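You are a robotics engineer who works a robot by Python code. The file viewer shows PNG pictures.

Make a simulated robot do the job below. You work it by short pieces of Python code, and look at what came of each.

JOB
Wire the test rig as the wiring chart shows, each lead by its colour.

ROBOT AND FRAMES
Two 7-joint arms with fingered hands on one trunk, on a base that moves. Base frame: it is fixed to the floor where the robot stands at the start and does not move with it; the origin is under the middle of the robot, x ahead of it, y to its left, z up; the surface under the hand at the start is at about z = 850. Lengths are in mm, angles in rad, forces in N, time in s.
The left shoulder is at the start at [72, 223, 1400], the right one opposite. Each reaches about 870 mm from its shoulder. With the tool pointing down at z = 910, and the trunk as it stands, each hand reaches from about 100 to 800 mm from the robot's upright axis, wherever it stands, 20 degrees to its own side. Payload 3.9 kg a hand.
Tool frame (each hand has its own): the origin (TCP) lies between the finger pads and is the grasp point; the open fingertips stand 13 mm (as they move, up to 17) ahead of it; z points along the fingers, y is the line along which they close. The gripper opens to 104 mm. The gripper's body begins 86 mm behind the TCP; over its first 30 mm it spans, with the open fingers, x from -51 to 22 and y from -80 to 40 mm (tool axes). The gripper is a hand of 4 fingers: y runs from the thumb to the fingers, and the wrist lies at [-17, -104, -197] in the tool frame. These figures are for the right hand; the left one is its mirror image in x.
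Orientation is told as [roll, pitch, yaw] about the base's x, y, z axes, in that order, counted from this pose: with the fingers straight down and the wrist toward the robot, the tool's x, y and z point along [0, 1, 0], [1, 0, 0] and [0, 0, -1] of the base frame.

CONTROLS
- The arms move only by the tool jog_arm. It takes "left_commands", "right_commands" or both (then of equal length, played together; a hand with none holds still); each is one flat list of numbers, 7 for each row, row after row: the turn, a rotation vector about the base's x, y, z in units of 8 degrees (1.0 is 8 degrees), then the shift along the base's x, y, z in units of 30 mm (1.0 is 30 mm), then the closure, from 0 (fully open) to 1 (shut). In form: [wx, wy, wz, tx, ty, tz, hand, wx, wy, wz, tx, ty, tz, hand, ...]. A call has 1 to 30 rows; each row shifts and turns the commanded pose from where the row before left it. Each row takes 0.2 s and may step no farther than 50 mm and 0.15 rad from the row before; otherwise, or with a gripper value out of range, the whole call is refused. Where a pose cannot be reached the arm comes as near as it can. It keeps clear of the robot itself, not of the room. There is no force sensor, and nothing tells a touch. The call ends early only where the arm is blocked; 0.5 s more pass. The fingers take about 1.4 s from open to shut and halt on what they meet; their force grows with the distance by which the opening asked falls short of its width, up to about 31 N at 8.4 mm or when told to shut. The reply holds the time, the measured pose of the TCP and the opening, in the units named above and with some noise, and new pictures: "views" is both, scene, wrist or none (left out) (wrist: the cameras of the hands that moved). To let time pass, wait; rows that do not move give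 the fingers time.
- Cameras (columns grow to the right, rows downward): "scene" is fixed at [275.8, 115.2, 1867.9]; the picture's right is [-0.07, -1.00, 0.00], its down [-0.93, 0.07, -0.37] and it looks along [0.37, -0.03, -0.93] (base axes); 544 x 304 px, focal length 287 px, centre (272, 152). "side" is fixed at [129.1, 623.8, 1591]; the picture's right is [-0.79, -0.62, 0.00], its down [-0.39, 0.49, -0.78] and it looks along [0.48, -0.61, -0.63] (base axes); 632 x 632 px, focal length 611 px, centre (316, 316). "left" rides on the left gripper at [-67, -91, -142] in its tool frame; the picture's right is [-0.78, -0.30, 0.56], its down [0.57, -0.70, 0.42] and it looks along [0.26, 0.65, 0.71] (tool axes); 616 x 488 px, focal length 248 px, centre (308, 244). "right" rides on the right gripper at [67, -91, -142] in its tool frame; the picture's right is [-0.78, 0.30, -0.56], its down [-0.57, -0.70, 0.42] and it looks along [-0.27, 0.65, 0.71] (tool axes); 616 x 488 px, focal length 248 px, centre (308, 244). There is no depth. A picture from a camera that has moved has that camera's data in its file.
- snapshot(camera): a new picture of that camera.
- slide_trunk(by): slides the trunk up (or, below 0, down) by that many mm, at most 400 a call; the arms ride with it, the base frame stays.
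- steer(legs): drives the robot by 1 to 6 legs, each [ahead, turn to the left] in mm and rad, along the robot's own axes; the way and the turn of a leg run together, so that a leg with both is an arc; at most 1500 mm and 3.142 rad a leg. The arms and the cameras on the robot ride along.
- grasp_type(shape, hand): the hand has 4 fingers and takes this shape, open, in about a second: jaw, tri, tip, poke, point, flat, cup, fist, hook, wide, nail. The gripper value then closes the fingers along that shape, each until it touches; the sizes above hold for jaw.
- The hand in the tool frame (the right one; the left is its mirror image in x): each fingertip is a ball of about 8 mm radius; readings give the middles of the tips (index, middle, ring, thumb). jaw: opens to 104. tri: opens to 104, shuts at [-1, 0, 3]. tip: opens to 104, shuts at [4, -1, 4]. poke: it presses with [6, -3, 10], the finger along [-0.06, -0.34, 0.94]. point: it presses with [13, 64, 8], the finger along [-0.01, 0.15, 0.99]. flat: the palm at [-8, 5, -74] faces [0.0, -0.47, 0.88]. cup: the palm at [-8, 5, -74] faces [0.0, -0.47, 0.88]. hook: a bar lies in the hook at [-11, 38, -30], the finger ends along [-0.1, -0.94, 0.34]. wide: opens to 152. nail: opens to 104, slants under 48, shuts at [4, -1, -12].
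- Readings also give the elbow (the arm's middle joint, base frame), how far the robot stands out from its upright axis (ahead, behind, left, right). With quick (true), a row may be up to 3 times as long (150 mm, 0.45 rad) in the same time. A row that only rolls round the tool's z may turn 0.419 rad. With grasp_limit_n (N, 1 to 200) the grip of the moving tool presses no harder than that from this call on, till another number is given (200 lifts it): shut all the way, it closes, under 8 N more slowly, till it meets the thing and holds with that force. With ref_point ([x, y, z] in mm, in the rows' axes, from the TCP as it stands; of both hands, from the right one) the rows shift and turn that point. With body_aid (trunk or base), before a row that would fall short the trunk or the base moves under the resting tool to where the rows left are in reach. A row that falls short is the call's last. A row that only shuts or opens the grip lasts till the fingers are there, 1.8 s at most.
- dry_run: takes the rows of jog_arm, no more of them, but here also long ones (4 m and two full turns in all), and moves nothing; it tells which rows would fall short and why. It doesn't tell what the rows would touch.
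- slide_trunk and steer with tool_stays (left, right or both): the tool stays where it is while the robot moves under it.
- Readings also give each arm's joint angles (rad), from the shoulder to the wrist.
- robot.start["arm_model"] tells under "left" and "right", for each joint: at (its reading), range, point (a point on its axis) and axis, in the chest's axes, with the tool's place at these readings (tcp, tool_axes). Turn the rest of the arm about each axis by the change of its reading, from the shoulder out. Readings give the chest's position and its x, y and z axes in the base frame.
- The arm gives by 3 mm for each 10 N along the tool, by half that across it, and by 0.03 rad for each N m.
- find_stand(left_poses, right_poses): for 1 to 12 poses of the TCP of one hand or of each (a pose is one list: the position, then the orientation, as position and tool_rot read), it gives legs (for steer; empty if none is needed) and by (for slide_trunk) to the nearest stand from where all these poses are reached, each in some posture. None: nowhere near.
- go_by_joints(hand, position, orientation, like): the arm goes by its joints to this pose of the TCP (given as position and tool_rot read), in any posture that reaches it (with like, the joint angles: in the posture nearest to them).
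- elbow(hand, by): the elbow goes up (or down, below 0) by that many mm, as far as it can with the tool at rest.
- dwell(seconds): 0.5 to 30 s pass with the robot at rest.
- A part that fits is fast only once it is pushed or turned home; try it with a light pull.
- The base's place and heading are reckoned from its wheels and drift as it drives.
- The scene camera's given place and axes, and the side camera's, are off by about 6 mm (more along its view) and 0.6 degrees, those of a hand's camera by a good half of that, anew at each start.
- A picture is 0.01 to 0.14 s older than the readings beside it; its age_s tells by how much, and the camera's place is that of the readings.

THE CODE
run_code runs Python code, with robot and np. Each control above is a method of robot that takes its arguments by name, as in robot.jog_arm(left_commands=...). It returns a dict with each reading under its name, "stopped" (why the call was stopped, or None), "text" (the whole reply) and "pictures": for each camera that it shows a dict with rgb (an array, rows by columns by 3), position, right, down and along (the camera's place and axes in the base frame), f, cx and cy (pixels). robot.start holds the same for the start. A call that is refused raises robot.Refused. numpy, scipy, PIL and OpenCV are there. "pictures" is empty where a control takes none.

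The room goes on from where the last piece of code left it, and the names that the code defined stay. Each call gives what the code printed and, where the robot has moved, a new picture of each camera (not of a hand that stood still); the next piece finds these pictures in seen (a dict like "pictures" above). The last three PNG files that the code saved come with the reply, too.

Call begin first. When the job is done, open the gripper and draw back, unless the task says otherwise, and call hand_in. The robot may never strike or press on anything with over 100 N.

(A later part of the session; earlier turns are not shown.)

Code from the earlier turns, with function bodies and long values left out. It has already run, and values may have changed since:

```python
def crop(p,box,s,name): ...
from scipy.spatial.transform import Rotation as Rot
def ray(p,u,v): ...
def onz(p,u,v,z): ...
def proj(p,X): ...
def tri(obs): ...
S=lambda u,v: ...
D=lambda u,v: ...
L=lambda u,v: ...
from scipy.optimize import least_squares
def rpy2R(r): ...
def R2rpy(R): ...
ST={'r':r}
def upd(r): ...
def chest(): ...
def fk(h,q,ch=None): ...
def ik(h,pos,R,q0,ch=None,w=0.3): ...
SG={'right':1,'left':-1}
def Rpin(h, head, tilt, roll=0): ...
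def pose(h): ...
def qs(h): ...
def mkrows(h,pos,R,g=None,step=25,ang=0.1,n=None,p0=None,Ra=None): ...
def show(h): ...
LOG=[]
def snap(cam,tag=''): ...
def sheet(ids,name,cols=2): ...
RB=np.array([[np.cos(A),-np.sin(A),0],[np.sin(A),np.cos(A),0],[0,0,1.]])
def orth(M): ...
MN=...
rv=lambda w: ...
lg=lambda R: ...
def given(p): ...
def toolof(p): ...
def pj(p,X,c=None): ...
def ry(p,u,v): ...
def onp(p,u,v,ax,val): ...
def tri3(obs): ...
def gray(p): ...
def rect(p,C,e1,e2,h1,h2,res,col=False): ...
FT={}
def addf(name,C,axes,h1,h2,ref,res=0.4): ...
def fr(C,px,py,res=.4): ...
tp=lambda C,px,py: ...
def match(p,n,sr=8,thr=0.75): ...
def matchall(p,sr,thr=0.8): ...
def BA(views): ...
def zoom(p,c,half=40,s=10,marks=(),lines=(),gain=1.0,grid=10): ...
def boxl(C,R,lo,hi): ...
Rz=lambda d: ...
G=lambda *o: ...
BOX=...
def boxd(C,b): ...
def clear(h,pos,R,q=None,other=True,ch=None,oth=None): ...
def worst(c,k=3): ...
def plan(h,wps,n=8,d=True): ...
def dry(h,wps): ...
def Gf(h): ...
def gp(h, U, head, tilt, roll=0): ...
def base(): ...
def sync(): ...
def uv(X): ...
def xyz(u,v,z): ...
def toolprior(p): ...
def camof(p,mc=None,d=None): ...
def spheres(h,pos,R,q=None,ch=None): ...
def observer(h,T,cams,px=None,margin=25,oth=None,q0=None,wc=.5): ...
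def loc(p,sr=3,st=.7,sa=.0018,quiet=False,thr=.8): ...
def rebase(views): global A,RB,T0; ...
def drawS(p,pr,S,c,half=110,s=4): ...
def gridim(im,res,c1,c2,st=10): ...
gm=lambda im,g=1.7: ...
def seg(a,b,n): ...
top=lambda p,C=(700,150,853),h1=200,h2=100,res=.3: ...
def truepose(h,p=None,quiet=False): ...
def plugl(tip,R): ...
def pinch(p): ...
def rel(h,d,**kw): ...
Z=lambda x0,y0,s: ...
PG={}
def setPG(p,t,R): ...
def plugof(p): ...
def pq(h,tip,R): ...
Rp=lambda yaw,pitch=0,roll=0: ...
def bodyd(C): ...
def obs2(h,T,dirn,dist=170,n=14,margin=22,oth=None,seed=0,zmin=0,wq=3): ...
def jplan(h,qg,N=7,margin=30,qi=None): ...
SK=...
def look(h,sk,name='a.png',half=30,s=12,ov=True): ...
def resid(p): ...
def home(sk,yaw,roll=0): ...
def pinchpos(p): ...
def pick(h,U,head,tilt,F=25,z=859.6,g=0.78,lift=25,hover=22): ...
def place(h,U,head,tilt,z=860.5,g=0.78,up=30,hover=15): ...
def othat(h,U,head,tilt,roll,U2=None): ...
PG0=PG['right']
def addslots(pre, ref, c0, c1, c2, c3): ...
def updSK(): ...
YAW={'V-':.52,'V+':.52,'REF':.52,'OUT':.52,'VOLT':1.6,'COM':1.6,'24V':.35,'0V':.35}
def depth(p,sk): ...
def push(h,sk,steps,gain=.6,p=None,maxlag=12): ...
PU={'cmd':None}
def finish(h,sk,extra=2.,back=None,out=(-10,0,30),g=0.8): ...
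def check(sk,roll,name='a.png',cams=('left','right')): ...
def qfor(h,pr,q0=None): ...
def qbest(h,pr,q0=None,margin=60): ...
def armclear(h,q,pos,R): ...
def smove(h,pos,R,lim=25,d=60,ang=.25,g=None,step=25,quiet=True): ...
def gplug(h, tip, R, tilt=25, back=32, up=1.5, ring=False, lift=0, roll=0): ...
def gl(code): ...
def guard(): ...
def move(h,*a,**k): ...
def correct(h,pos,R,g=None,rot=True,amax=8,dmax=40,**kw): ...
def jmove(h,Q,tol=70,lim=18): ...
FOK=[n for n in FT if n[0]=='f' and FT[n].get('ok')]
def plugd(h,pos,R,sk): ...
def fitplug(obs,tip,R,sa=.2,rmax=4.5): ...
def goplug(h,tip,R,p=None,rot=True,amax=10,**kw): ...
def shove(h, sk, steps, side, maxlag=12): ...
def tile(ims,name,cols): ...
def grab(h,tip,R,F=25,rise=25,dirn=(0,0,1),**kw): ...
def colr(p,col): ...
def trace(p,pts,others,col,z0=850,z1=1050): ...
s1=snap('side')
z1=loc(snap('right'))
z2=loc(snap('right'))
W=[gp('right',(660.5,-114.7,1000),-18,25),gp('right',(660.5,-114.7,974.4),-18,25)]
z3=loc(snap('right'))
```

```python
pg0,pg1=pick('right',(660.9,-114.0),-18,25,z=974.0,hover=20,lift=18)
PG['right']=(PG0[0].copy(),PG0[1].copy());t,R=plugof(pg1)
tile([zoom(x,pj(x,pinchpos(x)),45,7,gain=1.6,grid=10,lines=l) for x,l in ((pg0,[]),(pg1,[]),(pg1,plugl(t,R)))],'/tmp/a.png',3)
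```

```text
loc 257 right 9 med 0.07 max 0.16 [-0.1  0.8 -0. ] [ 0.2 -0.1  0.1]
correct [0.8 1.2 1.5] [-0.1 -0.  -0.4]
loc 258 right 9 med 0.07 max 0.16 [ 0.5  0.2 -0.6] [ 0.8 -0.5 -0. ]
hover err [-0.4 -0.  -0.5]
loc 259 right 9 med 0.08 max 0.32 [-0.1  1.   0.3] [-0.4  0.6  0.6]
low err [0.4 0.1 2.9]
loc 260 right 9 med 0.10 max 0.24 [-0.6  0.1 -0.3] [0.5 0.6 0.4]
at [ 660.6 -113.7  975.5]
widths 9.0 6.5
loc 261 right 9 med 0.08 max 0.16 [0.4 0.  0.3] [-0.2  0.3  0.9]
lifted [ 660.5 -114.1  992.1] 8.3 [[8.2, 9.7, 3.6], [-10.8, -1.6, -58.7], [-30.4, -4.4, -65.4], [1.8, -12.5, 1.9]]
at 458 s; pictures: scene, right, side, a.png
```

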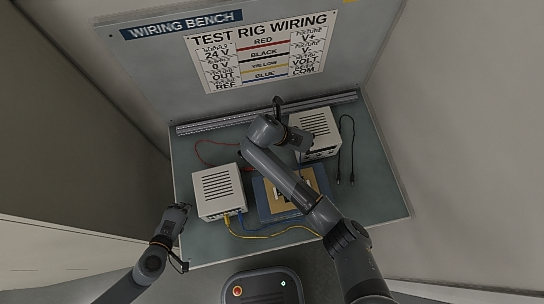

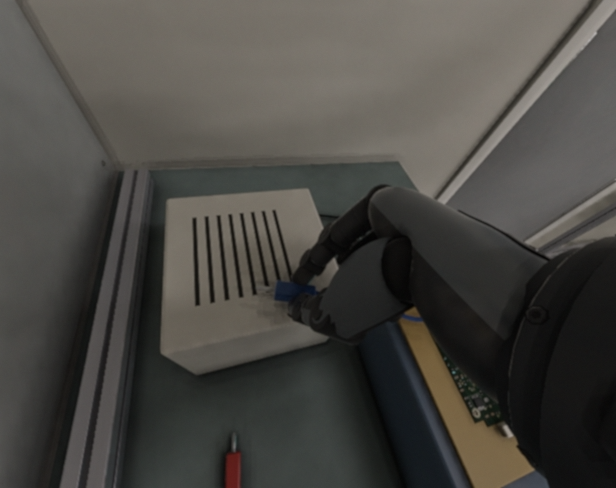

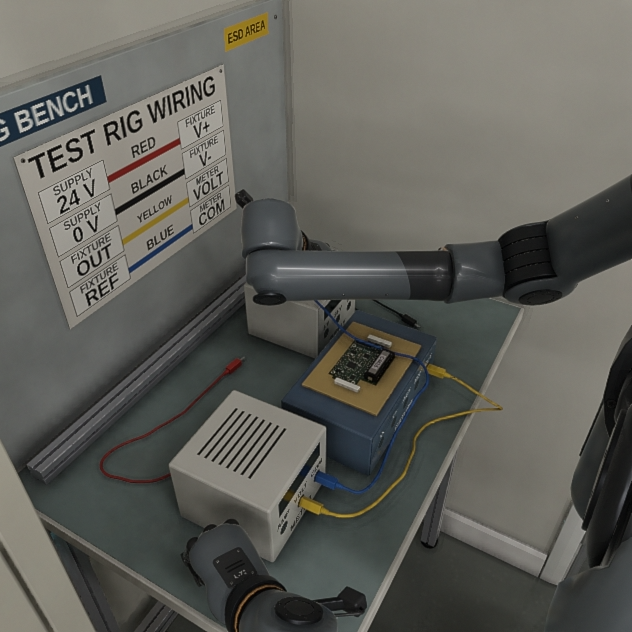

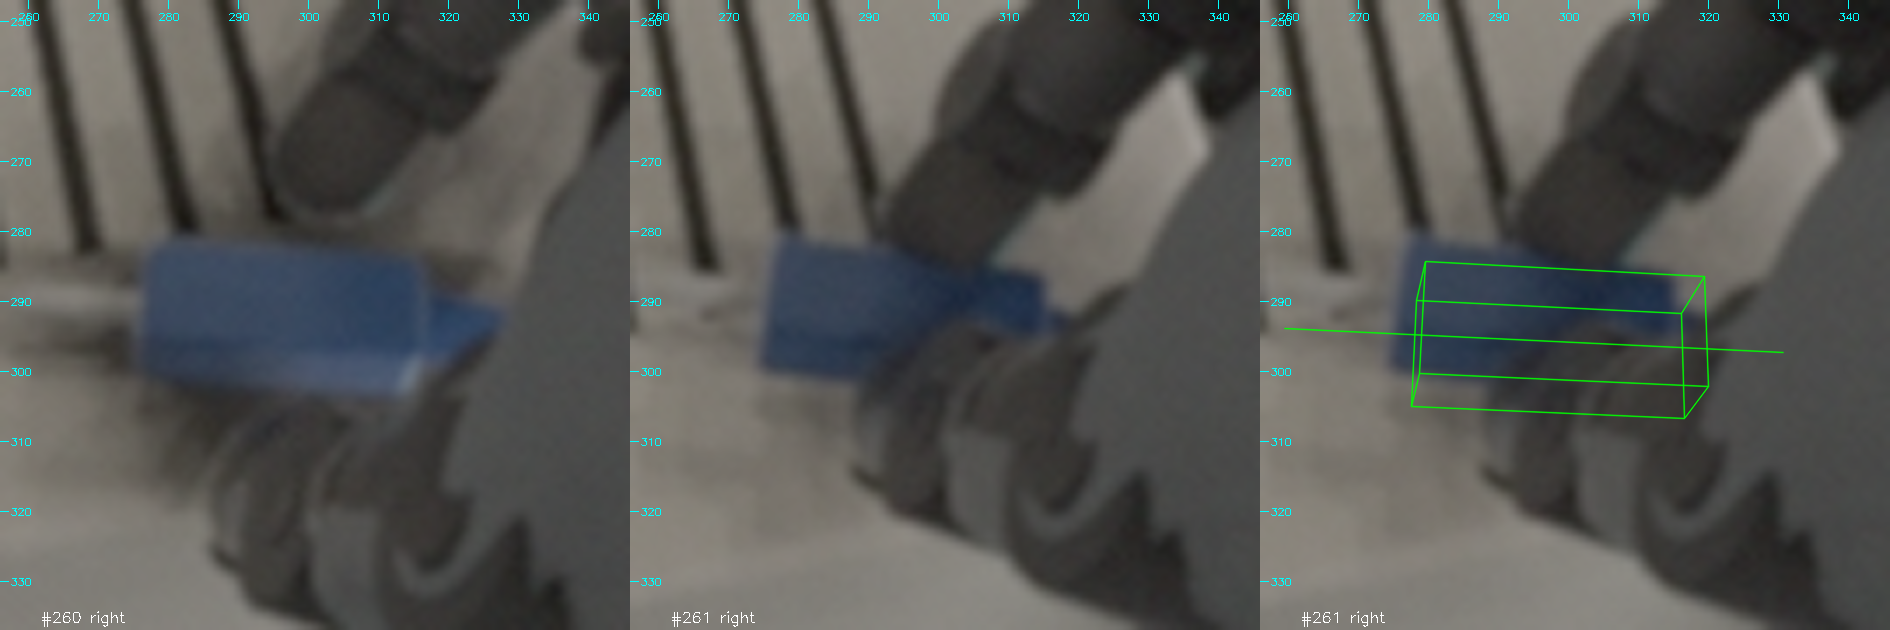

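```python
def carry(h,W,step=15,wmin=2.0):
    for w_ in W:
        smove(h,*w_,step=step);wd=ST['r'][h+'_grip_width'];ft=ST['r'][h+'_fingertips']
        print('w',wd,'index',ft[0],'thumb',ft[3])
        assert np.linalg.norm(np.subtract(ft[0],ft[3]))>18,'plug lost'
    show(h)
W=[gp('right',(630,-150,1020),-10,25,3),gp('right',(550,-200,1020),0,25,6),gp('right',(460,-205,995),0,25,6),gp('right',(388,-180,955),-2,25,5)]
plan('right',W)
carry('right',W);pr=loc(snap('right'))
```

```text
right q [0.43, 0.43, -0.55, 1.62, -0.02, -1.96, 2.58] e 0.0 elb [ 256.7 -163.2 1139.6] min clear [(24.2, 'sup', 0), (59.0, 'pcb', 29), (74.9, 'fix', 29)]
right q [0.09, 0.63, -0.42, 2.01, 0.03, -1.85, 2.4] e 0.0 elb [ 154.4 -220.6 1135.3] min clear [(46.1, 'sup', 0), (68.5, 'pcb', 1), (78.4, 'fix', 1)]
right q [-0.23, 0.69, -0.4, 2.23, -0.06, -1.77, 2.45] e 0.0 elb [  59.9 -229.3 1144.2] min clear [(57.0, 'fix', 1), (64.2, 'pcb', 1), (82.3, 'sup', 0)]
right q [-0.44, 0.7, -0.52, 2.28, -0.25, -1.69, 2.6] e 0.0 elb [  -2.7 -218.  1158.1] min clear [(29.1, 'fix', 1), (43.7, 'pcb', 1), (95.7, 'table', 0)]
every row is in reach
w 8.7 index [8.2, 9.7, 3.6] thumb [0.7, -12.9, 1.7]
w 5.3 index [7.4, 10.3, 4.9] thumb [0.5, -11.9, 3.3]
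w 5.3 index [7.4, 10.3, 4.9] thumb [0.5, -11.9, 3.3]
w 5.7 index [7.4, 10.3, 4.9] thumb [0.2, -12.8, 3.0]
right uvz [ 381.4 -179.9  956.5] err [-1.4 -0.5  0. ] rot err [-0.1  0.2  0.3] w 5.7 elb [ -18.3 -174.7 1136.5] q [-0.496, 0.534, -0.452, 2.264, -0.356, -1.656, 2.449] stop None
loc 262 right 4 med 0.16 max 0.49 [0.1 0.7 0.4] [-1.1  0.1  2.3]
at 467 s; pictures: scene, right, side
```

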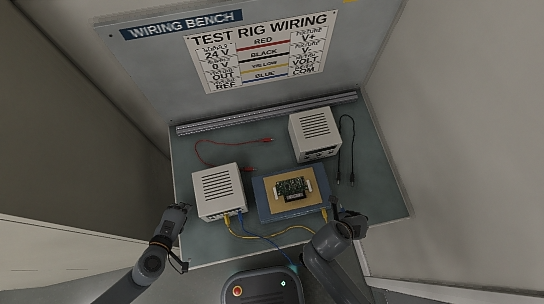

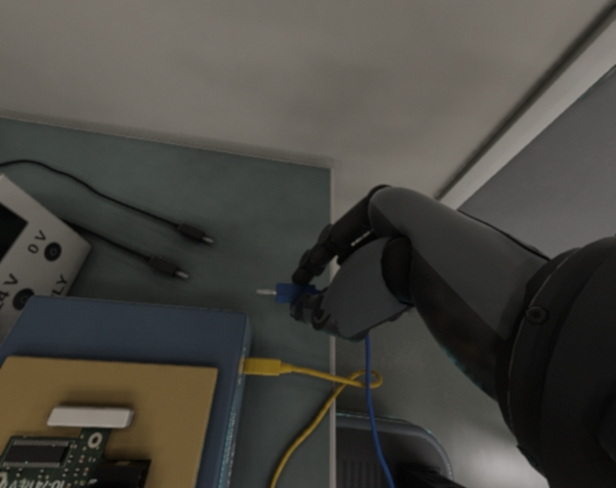

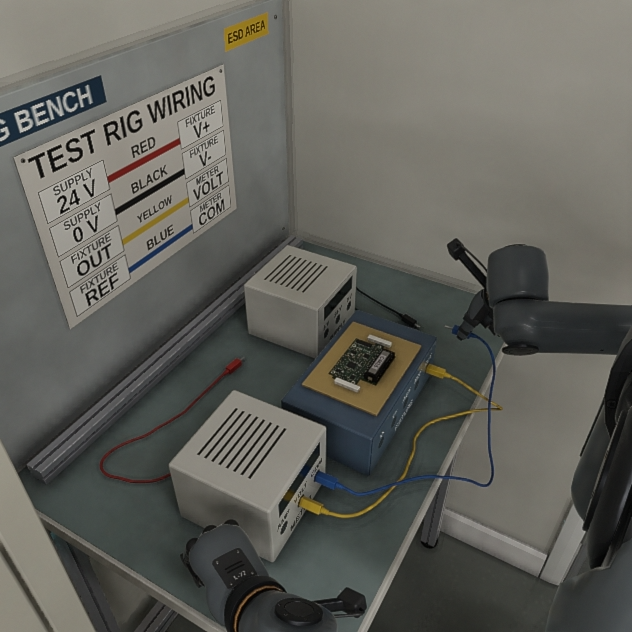

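```python
for roll in (-10,-5,0,5):
    p_,R_=pq('right',SK['REF']+[14,0,0],Rp(.5,0,roll));q,e=ik('right',p_,R_,qs('right'));c=clear('right',p_,R_,q);c.pop('arm')
    print(roll,np.round(q,2).tolist(),round(e,1),worst(c),plugd('right',p_,R_,'OUT'))
p_,R_=pq('right',SK['REF']+[0,0,0],Rp(.5,0,-3));q,e=ik('right',p_,R_,qs('right'));C1,r1=spheres('right',p_,R_,q)
p_,R_=pq('right',SK['REF']+[-25,0,50],Rp(.5,0,-3));q,e=ik('right',p_,R_,qs('right'));C2,r2=spheres('right',p_,R_,q)
oth=(np.vstack([C1,C2]),np.r_[r1,r2])
O=obs2('left',SK['REF']+[-10,0,0],(-.5,1,.4),oth=oth,margin=26,dist=200,n=16)
```

```text
-10 [-0.28, 0.32, -0.76, 1.88, -0.66, -1.8, 2.65] 0.0 [(7.9, 'fix', 1), (19.9, 'pcb', 1), (37.6, 'table', 1)] (9.1, 3)
-5 [-0.31, 0.33, -0.72, 1.94, -0.59, -1.76, 2.62] 0.0 [(7.9, 'fix', 1), (19.9, 'pcb', 1), (38.8, 'table', 1)] (6.8, 3)
0 [-0.33, 0.34, -0.68, 1.99, -0.51, -1.72, 2.6] 0.0 [(7.9, 'fix', 1), (19.9, 'pcb', 1), (37.8, 'table', 0)] (4.6, 3)
5 [-0.36, 0.35, -0.63, 2.04, -0.43, -1.68, 2.57] 0.0 [(7.9, 'fix', 1), (19.9, 'pcb', 1), (36.4, 'table', 0)] (2.6, 3)
0 cost 15 cam [324.  81. 967.] px [503. 136.] tcp [264. -49. 856.] toolz [-0.2 -1.  -0. ] q [-0.07, 0.32, -1.32, 1.63, 0.32, -0.37, 2.34] [(26.1, 'table', 10), (49.1, 'arm', 38), (80.8, 'fix', 38)]
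1 cost 49 cam [329. 120. 963.] px [511. 268.] tcp [275. -51. 934.] toolz [ 0.3 -0.9  0.1] q [-0.02, 0.41, -1.16, 1.66, -1.92, 0.41, -0.54] [(28.6, 'arm', 1), (83.1, 'fix', 38), (84.4, 'table', 3)]
2 cost 56 cam [290. 106. 973.] px [503. 194.] tcp [264. -74. 964.] toolz [ 0.4 -0.9  0.3] q [0.23, 0.4, -1.56, 1.61, -1.55, -0.2, -0.75] [(25.9, 'arm', 1), (107.6, 'table', 6), (117.5, 'fix', 38)]
3 cost 65 cam [279. 147. 963.] px [525. 183.] tcp [451.  92. 976.] toolz [ 0.7 -0.4 -0.5] q [-0.2, 0.54, -0.84, 1.78, -2.37, -0.41, 2.3] [(25.9, 'fix', 1), (26.2, 'met', 1), (36.3, 'pcb', 0)]
at 467 s; pictures: none, as the robot has not moved
```

```python
def camview(h,p_,R_,T):
    m,M=MN[h];c=uv(p_+R_@m);Y=(np.array(T)-c)@(RB.T@R_@M);return c.round(),(np.array([308,244])+247.6*Y[:2]/Y[2]).round()
qo=np.array([0.07,0.51,-1.13,1.78,-1.53,-0.51,1.6]);p_o,R_o,_=fk('left',qo)
for d_ in ((0,0,0),(0,30,0),(0,45,5),(-10,45,0),(0,60,10),(10,70,15)):
    p_=p_o+RB@np.array(d_,float);q,e=ik('left',p_,R_o,qo)
    print(d_,uv(p_).round(),q.round(2).tolist(),worst(clear('left',p_,R_o,q,oth=oth)),camview('left',p_,R_o,SK['REF']),camview('left',p_,R_o,SK['V+'])[1])
```

```text
(0, 0, 0) [ 465.   35. 1006.] [0.07, 0.51, -1.13, 1.78, -1.53, -0.51, 1.6] [(8.6, 'arm', 32), (29.1, 'pcb', 1), (50.1, 'fix', 1)] (array([ 294.,   94., 1013.]), array([529., 248.])) [507. 350.]
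(0, 30, 0) [ 465.   65. 1006.] [0.06, 0.61, -1.12, 1.84, -1.56, -0.51, 1.68] [(27.4, 'arm', 32), (41.0, 'pcb', 1), (43.7, 'met', 11)] (array([ 294.,  124., 1013.]), array([535., 223.])) [516. 310.]
(0, 45, 5) [ 465.   80. 1011.] [0.05, 0.67, -1.1, 1.88, -1.56, -0.5, 1.7] [(36.2, 'arm', 10), (37.2, 'met', 1), (55.1, 'pcb', 1)] (array([ 294.,  139., 1018.]), array([543., 215.])) [526. 297.]
(-10, 45, 0) [ 455.   80. 1006.] [0.04, 0.67, -1.12, 1.88, -1.59, -0.52, 1.72] [(28.3, 'arm', 10), (39.1, 'met', 1), (50.6, 'fix', 1)] (array([ 284.,  139., 1013.]), array([526., 218.])) [506. 295.]
(0, 60, 10) [ 465.   95. 1016.] [0.04, 0.72, -1.09, 1.92, -1.57, -0.5, 1.73] [(35.5, 'met', 1), (45.6, 'arm', 10), (63.9, 'fix', 1)] (array([ 294.,  154., 1023.]), array([550., 208.])) [536. 285.]
(10, 70, 15) [ 475.  105. 1021.] [0.05, 0.76, -1.06, 1.93, -1.56, -0.48, 1.75] [(36.0, 'met', 1), (60.0, 'arm', 10), (72.1, 'fix', 1)] (array([ 304.,  164., 1028.]), array([569., 198.])) [559. 275.]
at 467 s; pictures: none, as the robot has not moved
```

```python
O=obs2('left',SK['REF']+[-10,0,0],(-.5,1,.42),oth=oth,margin=26,dist=220,n=18,zmin=990,wq=1.5,seed=2)
```

```text
0 cost 20 cam [303. 132. 996.] px [514. 201.] tcp [469.  59. 990.] toolz [ 0.7 -0.4 -0.6] q [0.06, 0.6, -1.06, 1.78, -1.7, -0.37, 1.78] [(25.9, 'pcb', 1), (30.5, 'arm', 10), (34.5, 'fix', 1)]
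1 cost 25 cam [ 293.  121. 1000.] px [525. 325.] tcp [ 453.   36. 1004.] toolz [ 0.6 -0.7 -0.5] q [0.19, 0.63, -1.14, 1.7, -2.09, -0.55, 2.58] [(25.8, 'pcb', 1), (25.9, 'arm', 10), (46.3, 'fix', 12)]
2 cost 26 cam [310. 150. 977.] px [508. 209.] tcp [466.  58. 993.] toolz [ 0.7 -0.5 -0.5] q [0.13, 0.66, -1.03, 1.76, -2.2, -0.36, 2.27] [(26.1, 'arm', 10), (27.4, 'pcb', 1), (36.8, 'met', 12)]
3 cost 26 cam [ 343.  132. 1012.] px [514. 195.] tcp [ 495.   33. 1001.] toolz [ 0.6 -0.4 -0.7] q [0.01, 0.44, -0.86, 1.74, -1.57, 0.01, 1.43] [(26.1, 'arm', 9), (26.1, 'pcb', 1), (47.0, 'fix', 1)]
at 467 s; pictures: none, as the robot has not moved
```

```python
qg=O[2][2].copy()
p_=xyz(500,300,1030);q_mid,e=ik('left',p_,fk('left',(qs('left')+qg)/2)[1],(qs('left')+qg)/2)
Q=jplan('left',qg,N=7,margin=26,qi=q_mid)
```

```text
[564. 325. 926.] elb [ 181.  621. 1202.] [(23.2, 'met', 6), (29.8, 'table', 1)]
  [596. 317. 965.] elb [ 193.  619. 1201.] [(24.8, 'met', 3), (43.0, 'cab', 37)]
  [607. 287. 995.] elb [ 203.  612. 1195.] [(20.3, 'met', 0), (45.5, 'cab', 37)]
  [ 600.  244. 1011.] elb [ 210.  601. 1183.] [(18.7, 'met', 1), (53.2, 'cab', 43)]
  [ 579.  195. 1018.] elb [ 215.  587. 1170.] [(27.3, 'met', 1), (65.7, 'cab', 43)]
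  [ 549.  146. 1019.] elb [ 217.  572. 1157.] [(32.1, 'met', 1), (88.6, 'cab', 43)]
  [ 512.   99. 1012.] elb [ 218.  555. 1144.] [(25.9, 'met', 11), (61.0, 'fix', 1)]
  [466.  58. 993.] elb [ 214.  539. 1132.] [(20.6, 'met', 12), (27.4, 'pcb', 1)]
every row is in reach
at 467 s; pictures: scene, side
```

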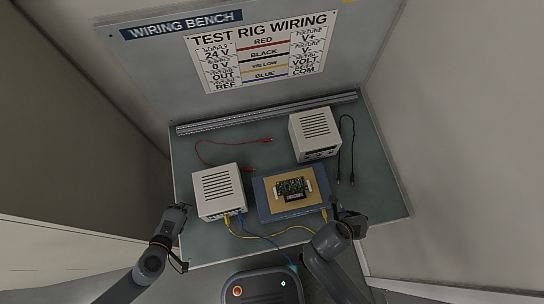

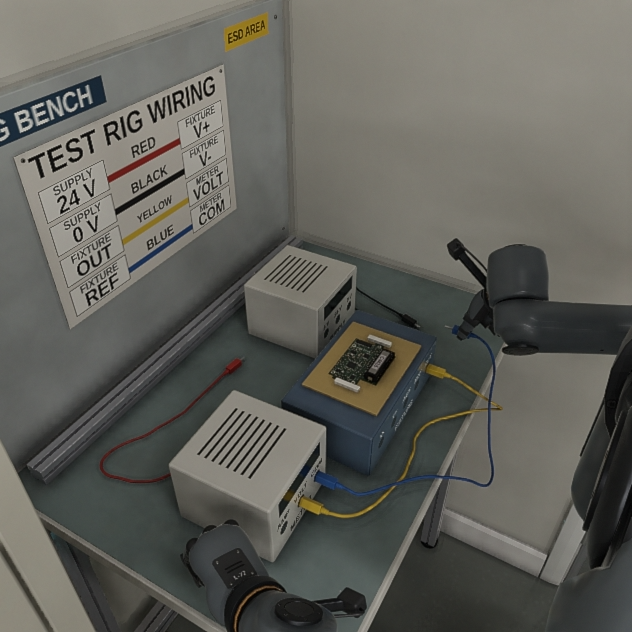

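```python
def raiseQ(h,Q,dz,i0=2):
    Q=Q.copy()
    for i in range(i0,len(Q)-1):
        p_,R_,_=fk(h,Q[i]);Q[i]=ik(h,p_+[0,0,dz],R_,Q[i])[0]
    return Q
Q2=raiseQ('left',Q,14)
jmove('left',Q2[:7]);f1=loc(snap('left'));jmove('left',Q2[6:8]);f2=loc(snap('left'));jmove('left',Q2[7:]);f3=loc(snap('left'))
```

```text
left uvz [ 550.   143.7 1035.3] err [ 0.7 -1.8  1.3] rot err [ 0.1 -0.1  0. ] w 22.0 elb [ 237.   581.2 1171.2] q [0.206, 0.855, -1.007, 1.822, -1.766, -0.489, 2.082] stop None
[(49.4, 'met', 1), (94.1, 'cab', 42), (104.3, 'fix', 1)]
loc 263 left 12 med 0.06 max 0.64 [0.2 0.  0.3] [ 0.2 -1.7 -0.8]
left uvz [ 513.7   98.  1029.6] err [ 1.8 -0.3  2.3] rot err [ 0.5 -0.2  0. ] w 22.0 elb [ 243.6  564.4 1162.6] q [0.234, 0.792, -1.087, 1.817, -1.836, -0.478, 2.072] stop None
[(43.8, 'met', 11), (77.6, 'fix', 1), (80.4, 'pcb', 0)]
loc 264 left 5 med 0.27 max 0.31 [ 0.6 -0.2 -0.7] [ 0.7 -0.9 -0.7]
left uvz [465.4  58.7 997.8] err [-0.6  0.2  2.8] rot err [ 0.3 -0.2 -0.2] w 22.0 elb [ 250.   545.  1148.6] q [0.271, 0.721, -1.21, 1.749, -1.941, -0.496, 2.115] stop None
[(30.9, 'pcb', 1), (38.5, 'met', 12), (42.0, 'fix', 1)]
loc 265 left 5 med 0.03 max 0.04 [-0.1  0.5 -0.6] [-0.1  0.2  1. ]
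at 475 s; pictures: scene, left, side
```

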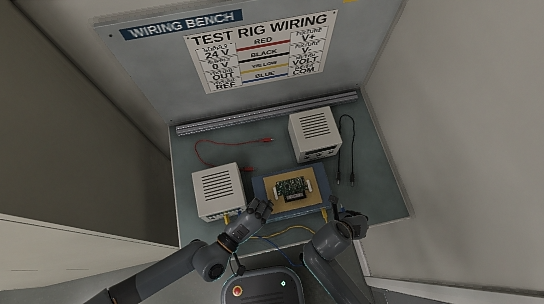

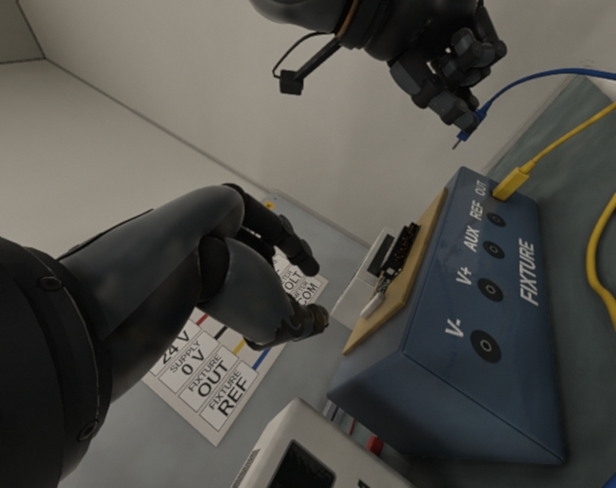

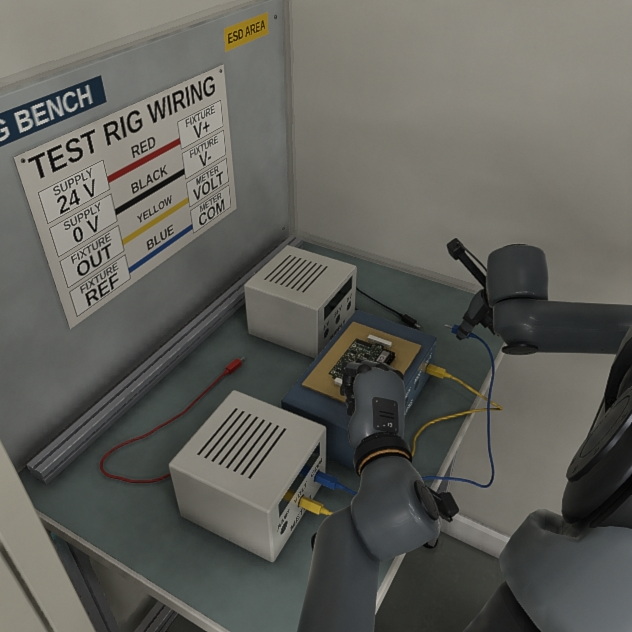

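```python
def reg(prefix,views,names,c0,sr=5):
    D=[]
    for p in views:
        o=matchall(p,sr,.8);om={n:x for n,x in o.items() if n in names};of={n:x for n,x in o.items() if n[0]!=prefix and FT[n].get('ok')}
        if len(om)>=3 and len(of)>=4: D.append((p,om,of))
    print('views',[(p['id'],len(a),len(b)) for p,a,b in D])
    sc=np.array([.7]*3+[.0018]*3);c0=np.array(c0,float)
    def mv(X,x): return (X-c0)@Rz(x[2]).T+c0+[x[0],x[1],0]
    def f(x,full=False):
        r=[]
        for i,(p,om,of) in enumerate(D):
            d=x[3+6*i:9+6*i];X=np.vstack([mv(np.array([FT[n]['X'] for n in om]),x),[FT[n]['X'] for n in of]]);U=np.array(list(om.values())+list(of.values()))
            e=((pj(p,X,camof(p,d=d*sc))-U)/.2).ravel();r+=[e/(1+(e/2)**2)**.25,d]
            if full: print(p['id'],'med',np.median(np.abs(e[:2*len(om)])*.2).round(2),np.median(np.abs(e[2*len(om):])*.2).round(2),end='; ')
        return np.concatenate(r)
    s=least_squares(f,np.zeros(3+6*len(D)));f(s.x,True);cov=np.linalg.inv(s.jac.T@s.jac)
    print('\nshift',s.x[:3].round(2).tolist(),'+-',np.sqrt(np.diag(cov)[:3]).round(2).tolist());return s.x[:3],mv
VV=[x for x in LOG if x['id']>=188 and x['cam'] in SG]
VV=[x for x in VV if x['id'] in (188,192,197,210,220,221,222,235,247,249,250,251,254,255,260,262,263,264,265)]
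xs,mvf=reg('f',VV,FOK,(500,-45,0))
```

```text
views [(188, 4, 5), (192, 7, 4), (210, 6, 5), (220, 9, 8), (221, 8, 15), (247, 8, 13), (250, 4, 9), (251, 3, 10), (254, 5, 9), (255, 5, 9), (265, 11, 5)]
188 med 0.13 0.04; 192 med 0.12 0.08; 210 med 0.22 0.09; 220 med 0.16 0.06; 221 med 0.08 0.04; 247 med 0.09 0.04; 250 med 0.16 0.04; 251 med 0.16 0.1; 254 med 0.14 0.04; 255 med 0.16 0.05; 265 med 0.05 0.05; 
shift [1.07, 0.21, -0.8] +- [0.06, 0.07, 0.02]
at 475 s; pictures: none, as the robot has not moved
```

```python
for n in FT:
    if n[0]=='f':
        FT[n]['X']=mvf(FT[n]['X'],xs);FT[n]['ax']=[Rz(xs[2])@np.array(a_) for a_ in FT[n]['ax']]
for n in FOK: FT[n]['ok']=True
updSK()
for n in ('V-','V+','AUX','REF','OUT'): YAW[n]=.52+xs[2]
for k_ in ('fix','pcb'):
    b_=BOX[k_];BOX[k_]=(mvf(b_[0],xs),Rz(xs[2])@b_[1],b_[2],b_[3])
print(SK,YAW)
f3=loc(snap('left'));resid(f3)
W=[pq('right',SK['REF']+[-22,-30,62],Rp(0,0,0)),pq('right',SK['REF']+[-22,2,45],Rp(0,0,-4)),pq('right',SK['REF']+[-17,0,1],Rp(-.3,0,-5))]
plan('right',W,d=False);print([plugd('right',*w_,'OUT') for w_ in W])
carry('right',W,step=10)
a,p=look('right','REF','/tmp/a.png')
```

```text
{'V-': array([425.9,  46.1, 891.9]), 'V+': array([425.5,   1.2, 892. ]), 'REF': array([425.3, -89. , 891.8]), 'OUT': array([ 425.2, -134.1,  891.6]), 'VOLT': array([478.5, 187.5, 892.1]), 'COM': array([479.8, 142.6, 892. ]), '24V': array([ 613.2, -174.7,  891.8]), '0V': array([ 613.3, -219.7,  892.1])} {'V-': np.float64(-0.28001651288993024), 'V+': np.float64(-0.28001651288993024), 'REF': np.float64(-0.28001651288993024), 'OUT': np.float64(-0.28001651288993024), 'VOLT': 1.6, 'COM': 1.6, '24V': 0.35, '0V': 0.35, 'AUX': np.float64(-0.28001651288993024)}
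loc 266 left 16 med 0.10 max 0.49 [ 0.1  0.3 -0.5] [0.  0.4 1.8]
266 {'f': (11, [0.0, 0.0]), 'm': (1, [0.06, -0.49]), 's': (1, [-0.13, 0.07]), 'c': (3, [-0.02, 0.04])}
right q [-0.46, 0.44, -0.63, 2.26, -0.51, -1.81, 2.53] e 0.0 elb [  -9.3 -148.1 1123.8] min clear [(36.5, 'fix', 1), (48.3, 'pcb', 1), (91.1, 'arm', 37)]
right q [-0.41, 0.38, -0.75, 2.14, -0.62, -1.85, 2.6] e 0.0 elb [   4.6 -132.9 1112.9] min clear [(44.5, 'fix', 1), (55.9, 'pcb', 1), (57.0, 'arm', 37)]
right q [-0.38, 0.37, -0.76, 1.99, -0.61, -1.76, 2.68] e 0.0 elb [  11.3 -130.8 1109.8] min clear [(33.8, 'arm', 37), (38.9, 'fix', 1), (39.8, 'table', 1)]
[(51.3, 0), (44.2, 0), (8.0, 3)]
w 6.5 index [7.7, 10.2, 4.1] thumb [-0.1, -12.2, 3.1]
w 6.5 index [7.7, 10.2, 4.1] thumb [-0.1, -12.2, 3.1]
w 6.5 index [7.7, 10.2, 4.1] thumb [-0.1, -12.2, 3.1]
right uvz [372.3 -90.5 897.7] err [-0.3 -1.3 -1.8] rot err [0.3 0.3 0.2] w 6.5 elb [ -11.5  -82.1 1106.3] q [-0.483, 0.206, -0.648, 1.969, -0.754, -1.655, 2.532] stop None
loc 267 left 16 med 0.14 max 0.52 [0.3 0.4 0.3] [-0.1  0.8  1.8]
loc 268 right 5 med 0.27 max 0.32 [-0.6 -0.4  0.1] [1.4 1.3 1.2]
tip [407.1 -90.6 891.2] tip-socket [-18.2  -1.6  -0.6] rpy [-4.5  0.3 -0. ] w 6.5
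at 480 s; pictures: scene, right, side, a.png
```

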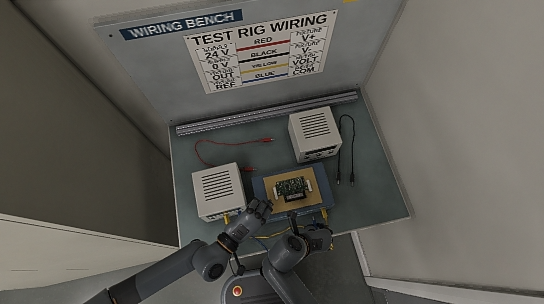

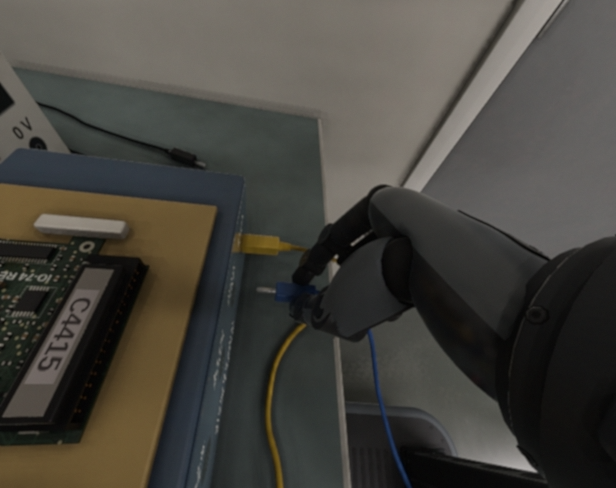

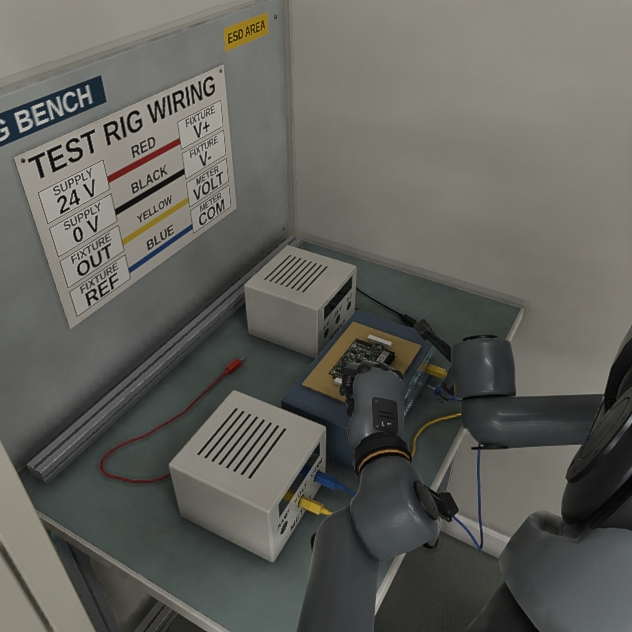

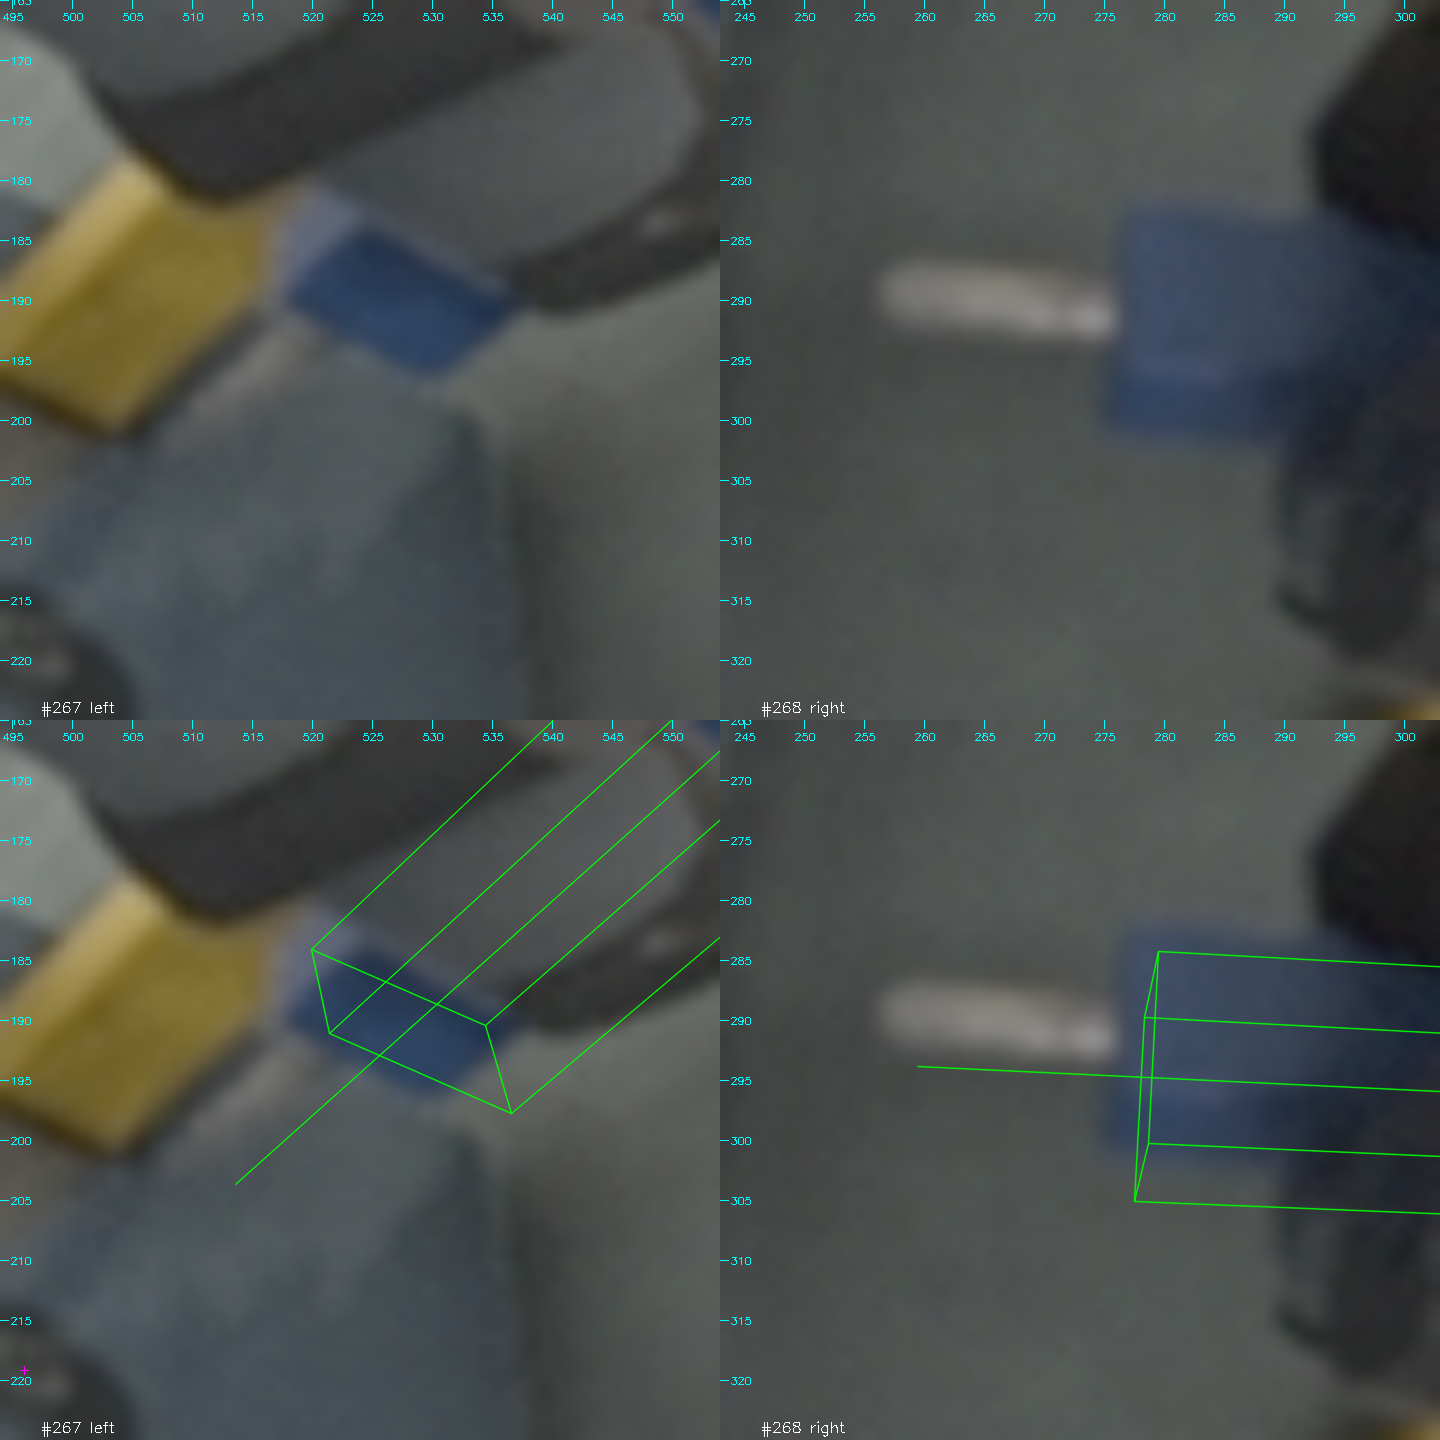

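```python
t,R=plugof(p)
t,R=fitplug([(a,'tip',508.2,201.3),(a,'axis',517,193.3),(p,'tip',256.3,289),(p,'base',276.2,291),(a,'flt',517.6,189.7),(a,'flb',530,197),(p,'rt',290,282.9),(p,'rt',277,281.8)],t,R,sa=.1)
setPG(p,t,R);roll=Rot.from_matrix(R).as_euler('xyz',degrees=True)[0];print(PG['right'][0],Rot.from_matrix(PG['right'][1]).as_euler('xyz',degrees=True))
p_,R_=pq('right',SK['REF']+[14,0,0],Rp(YAW['REF'],0,roll));print(plugd('right',p_,R_,'OUT'),worst(clear('right',p_,R_,qs('right'))))
goplug('right',SK['REF']+[-8,0,0],Rp(YAW['REF'],0,roll))
goplug('right',SK['REF']+[-4,0,0],Rp(YAW['REF'],0,roll));show('right')
a,p=look('right','REF','/tmp/a.png',half=24,s=15)
```

```text
plug tip [409.  -92.8 894.8] roll,pitch(down+),yaw [-9.4 -1.9 -3. ] res [[-1.4, 1.8], [-1.5], [2.1, -0.3], [0.4, 0.1], [-0.9, 1.1], [0.4, -0.4], [0.1], [1.0]]
[ 31.2 -10.6  18. ] [173.5 -21.7 -18. ]
(5.8, 3) [(10.0, 'arm', 37), (10.5, 'fix', 1), (22.5, 'pcb', 1)]
loc 269 right 5 med 0.27 max 0.31 [-0.6 -0.4  0.1] [1.4 1.3 1.2]
step [ 8.4  2.1 -1.7] [0.1 1.9 2.7]
loc 270 right 6 med 0.18 max 0.24 [ 0.2  0.2 -0.4] [-0.6 -0.7  1.4]
step [4.  0.6 1.3] [ 0.3  0.2 -0.2]
right uvz [385.2 -88.4 897.4] err [ 0.3 -1.9 -1.7] rot err [ 0.  -0.2  0.4] w 6.5 elb [   0.4  -84.4 1099.4] q [-0.442, 0.202, -0.644, 1.948, -0.731, -1.662, 2.471] stop None
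loc 271 left 15 med 0.10 max 0.57 [0.3 0.4 0.4] [-0.   0.7  1.9]
loc 272 right 7 med 0.24 max 0.85 [-0.5  0.4 -0.6] [0.6 0.1 1.1]
tip [421.2 -88.1 891.8] tip-socket [-4.1  0.9 -0. ] rpy [-9.6 -0.3 -0.1] w 6.5
at 481 s; pictures: scene, right, side, a.png
```

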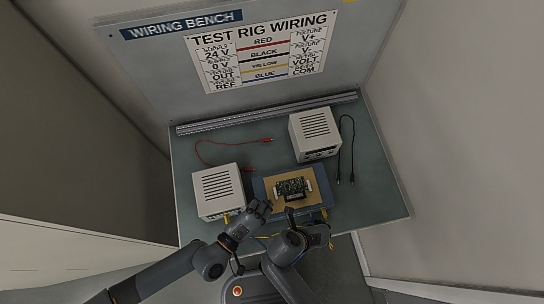

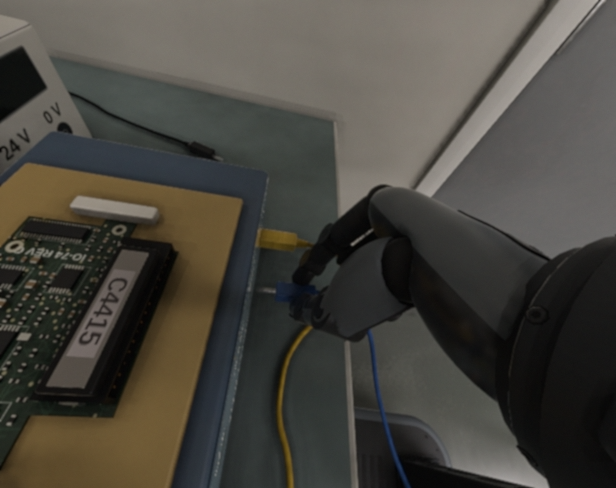

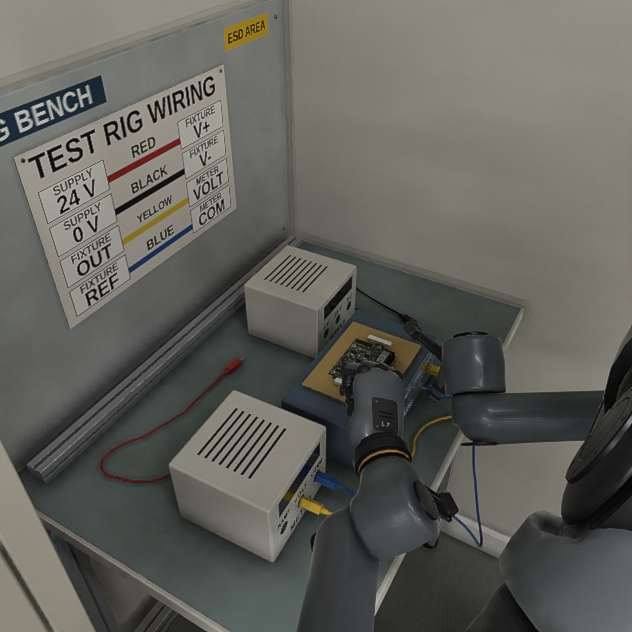

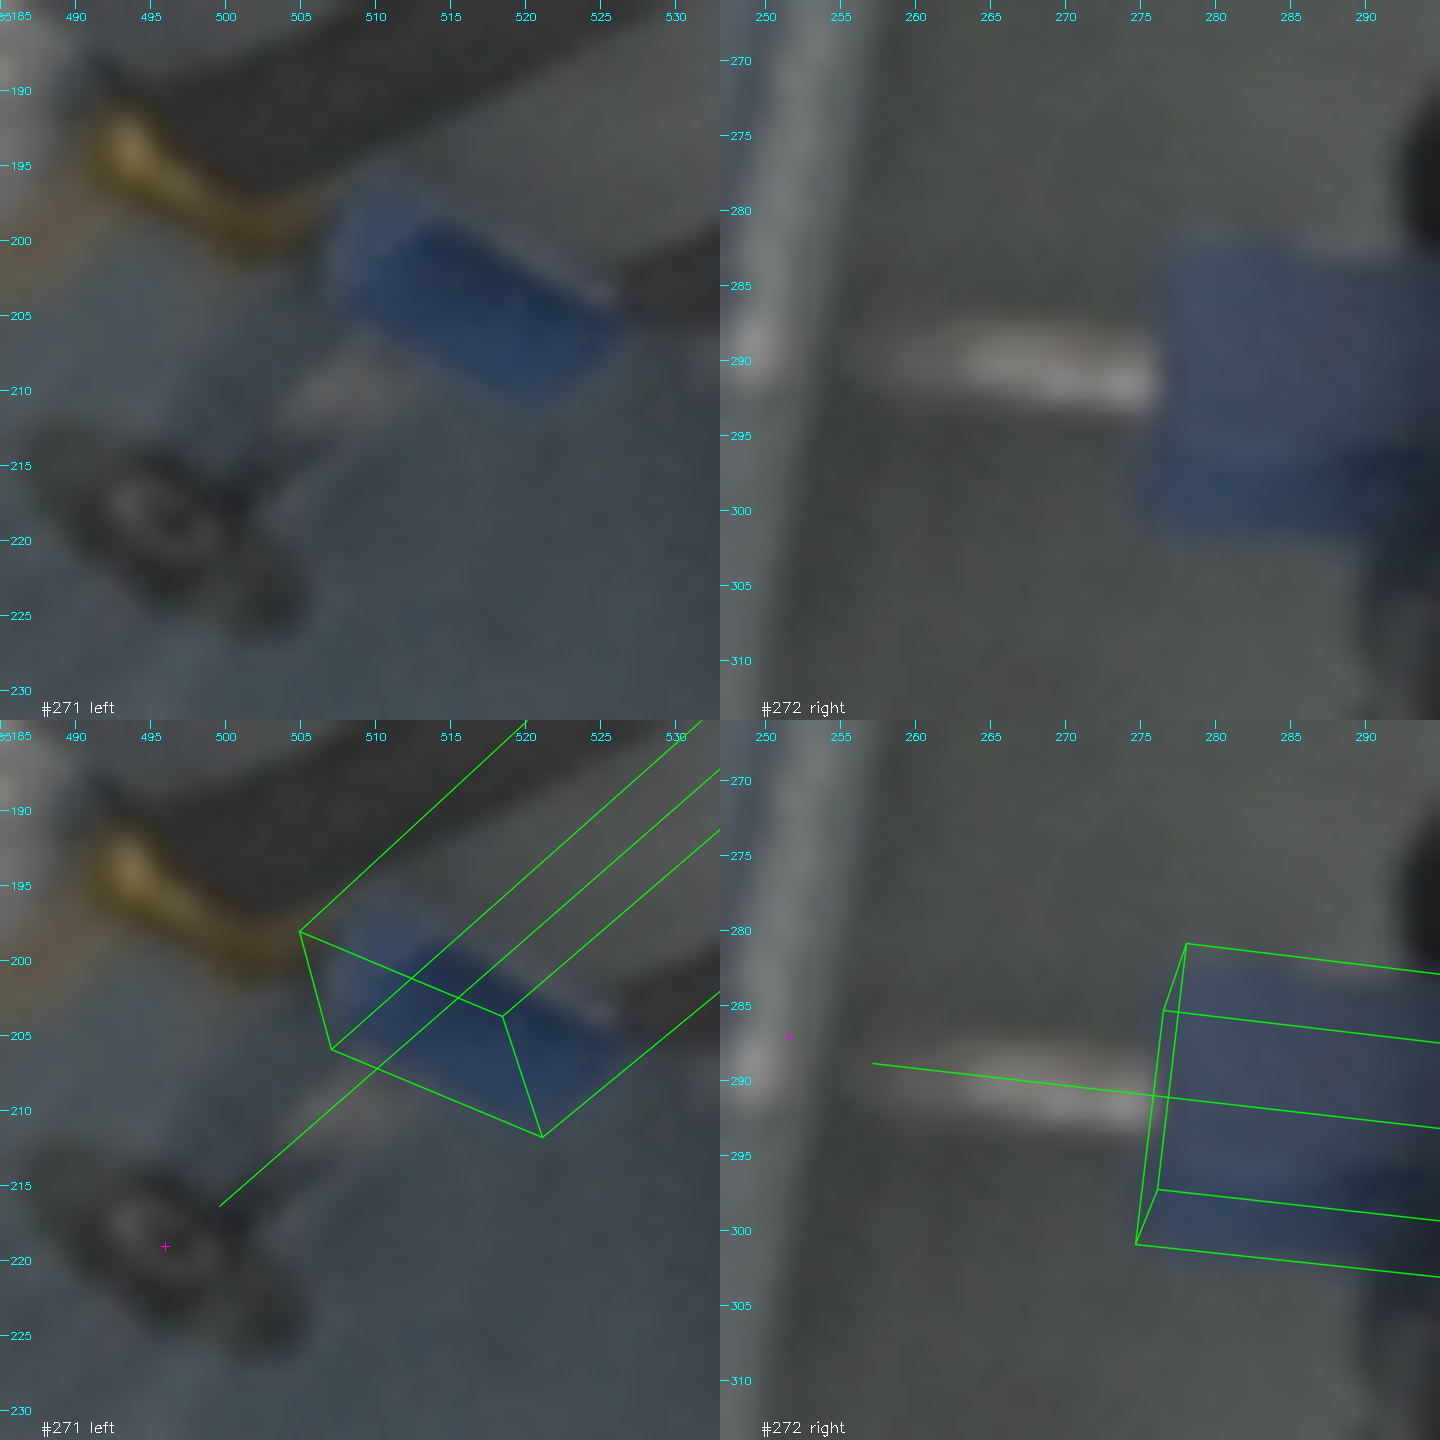

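```python
rel('left',(6,16,6),step=8,quiet=True)
goplug('right',SK['REF']+[-2,0,-0.3],Rp(YAW['REF'],0,roll),rot=False)
goplug('right',SK['REF']+[-.8,0,0],Rp(YAW['REF'],0,roll),rot=False)
PU['cmd']=None
p=push('right','REF',[2,3],gain=.8)
a,p=look('right','REF','/tmp/a.png',half=24,s=15)
```

```text
loc 273 right 7 med 0.25 max 0.83 [-0.   1.  -0.3] [0.2 0.  1. ]
step [ 2.5 -0.6 -0.9] [0. 0. 0.]
loc 274 right 8 med 0.26 max 1.48 [-0.1 -0.   0.2] [ 1.1 -1.2  2. ]
step [0.4 0.  0.1] [0. 0. 0.]
cmd 0.6 hand depth [0.2 0.6 0.4] lag 0.4 w 6.5 chest [31.4, 176.5, 1370.9] 9
cmd 3.6 hand depth [2.7 0.2 0.3] lag 0.9 w 6.4 chest [31.3, 176.2, 1370.9] 9
loc 278 left 14 med 0.14 max 0.53 [-0.6 -0.   0.7] [-0.2 -0.7  0.6]
loc 279 right 9 med 0.25 max 0.90 [-0.3 -0.2  0.3] [ 0.8 -0.9  1.2]
tip [428.  -88.8 892.2] tip-socket [2.7 0.2 0.4] rpy [-9.5 -0.3 -0.2] w 6.4
at 485 s; pictures: scene, right, left, side, a.png
```

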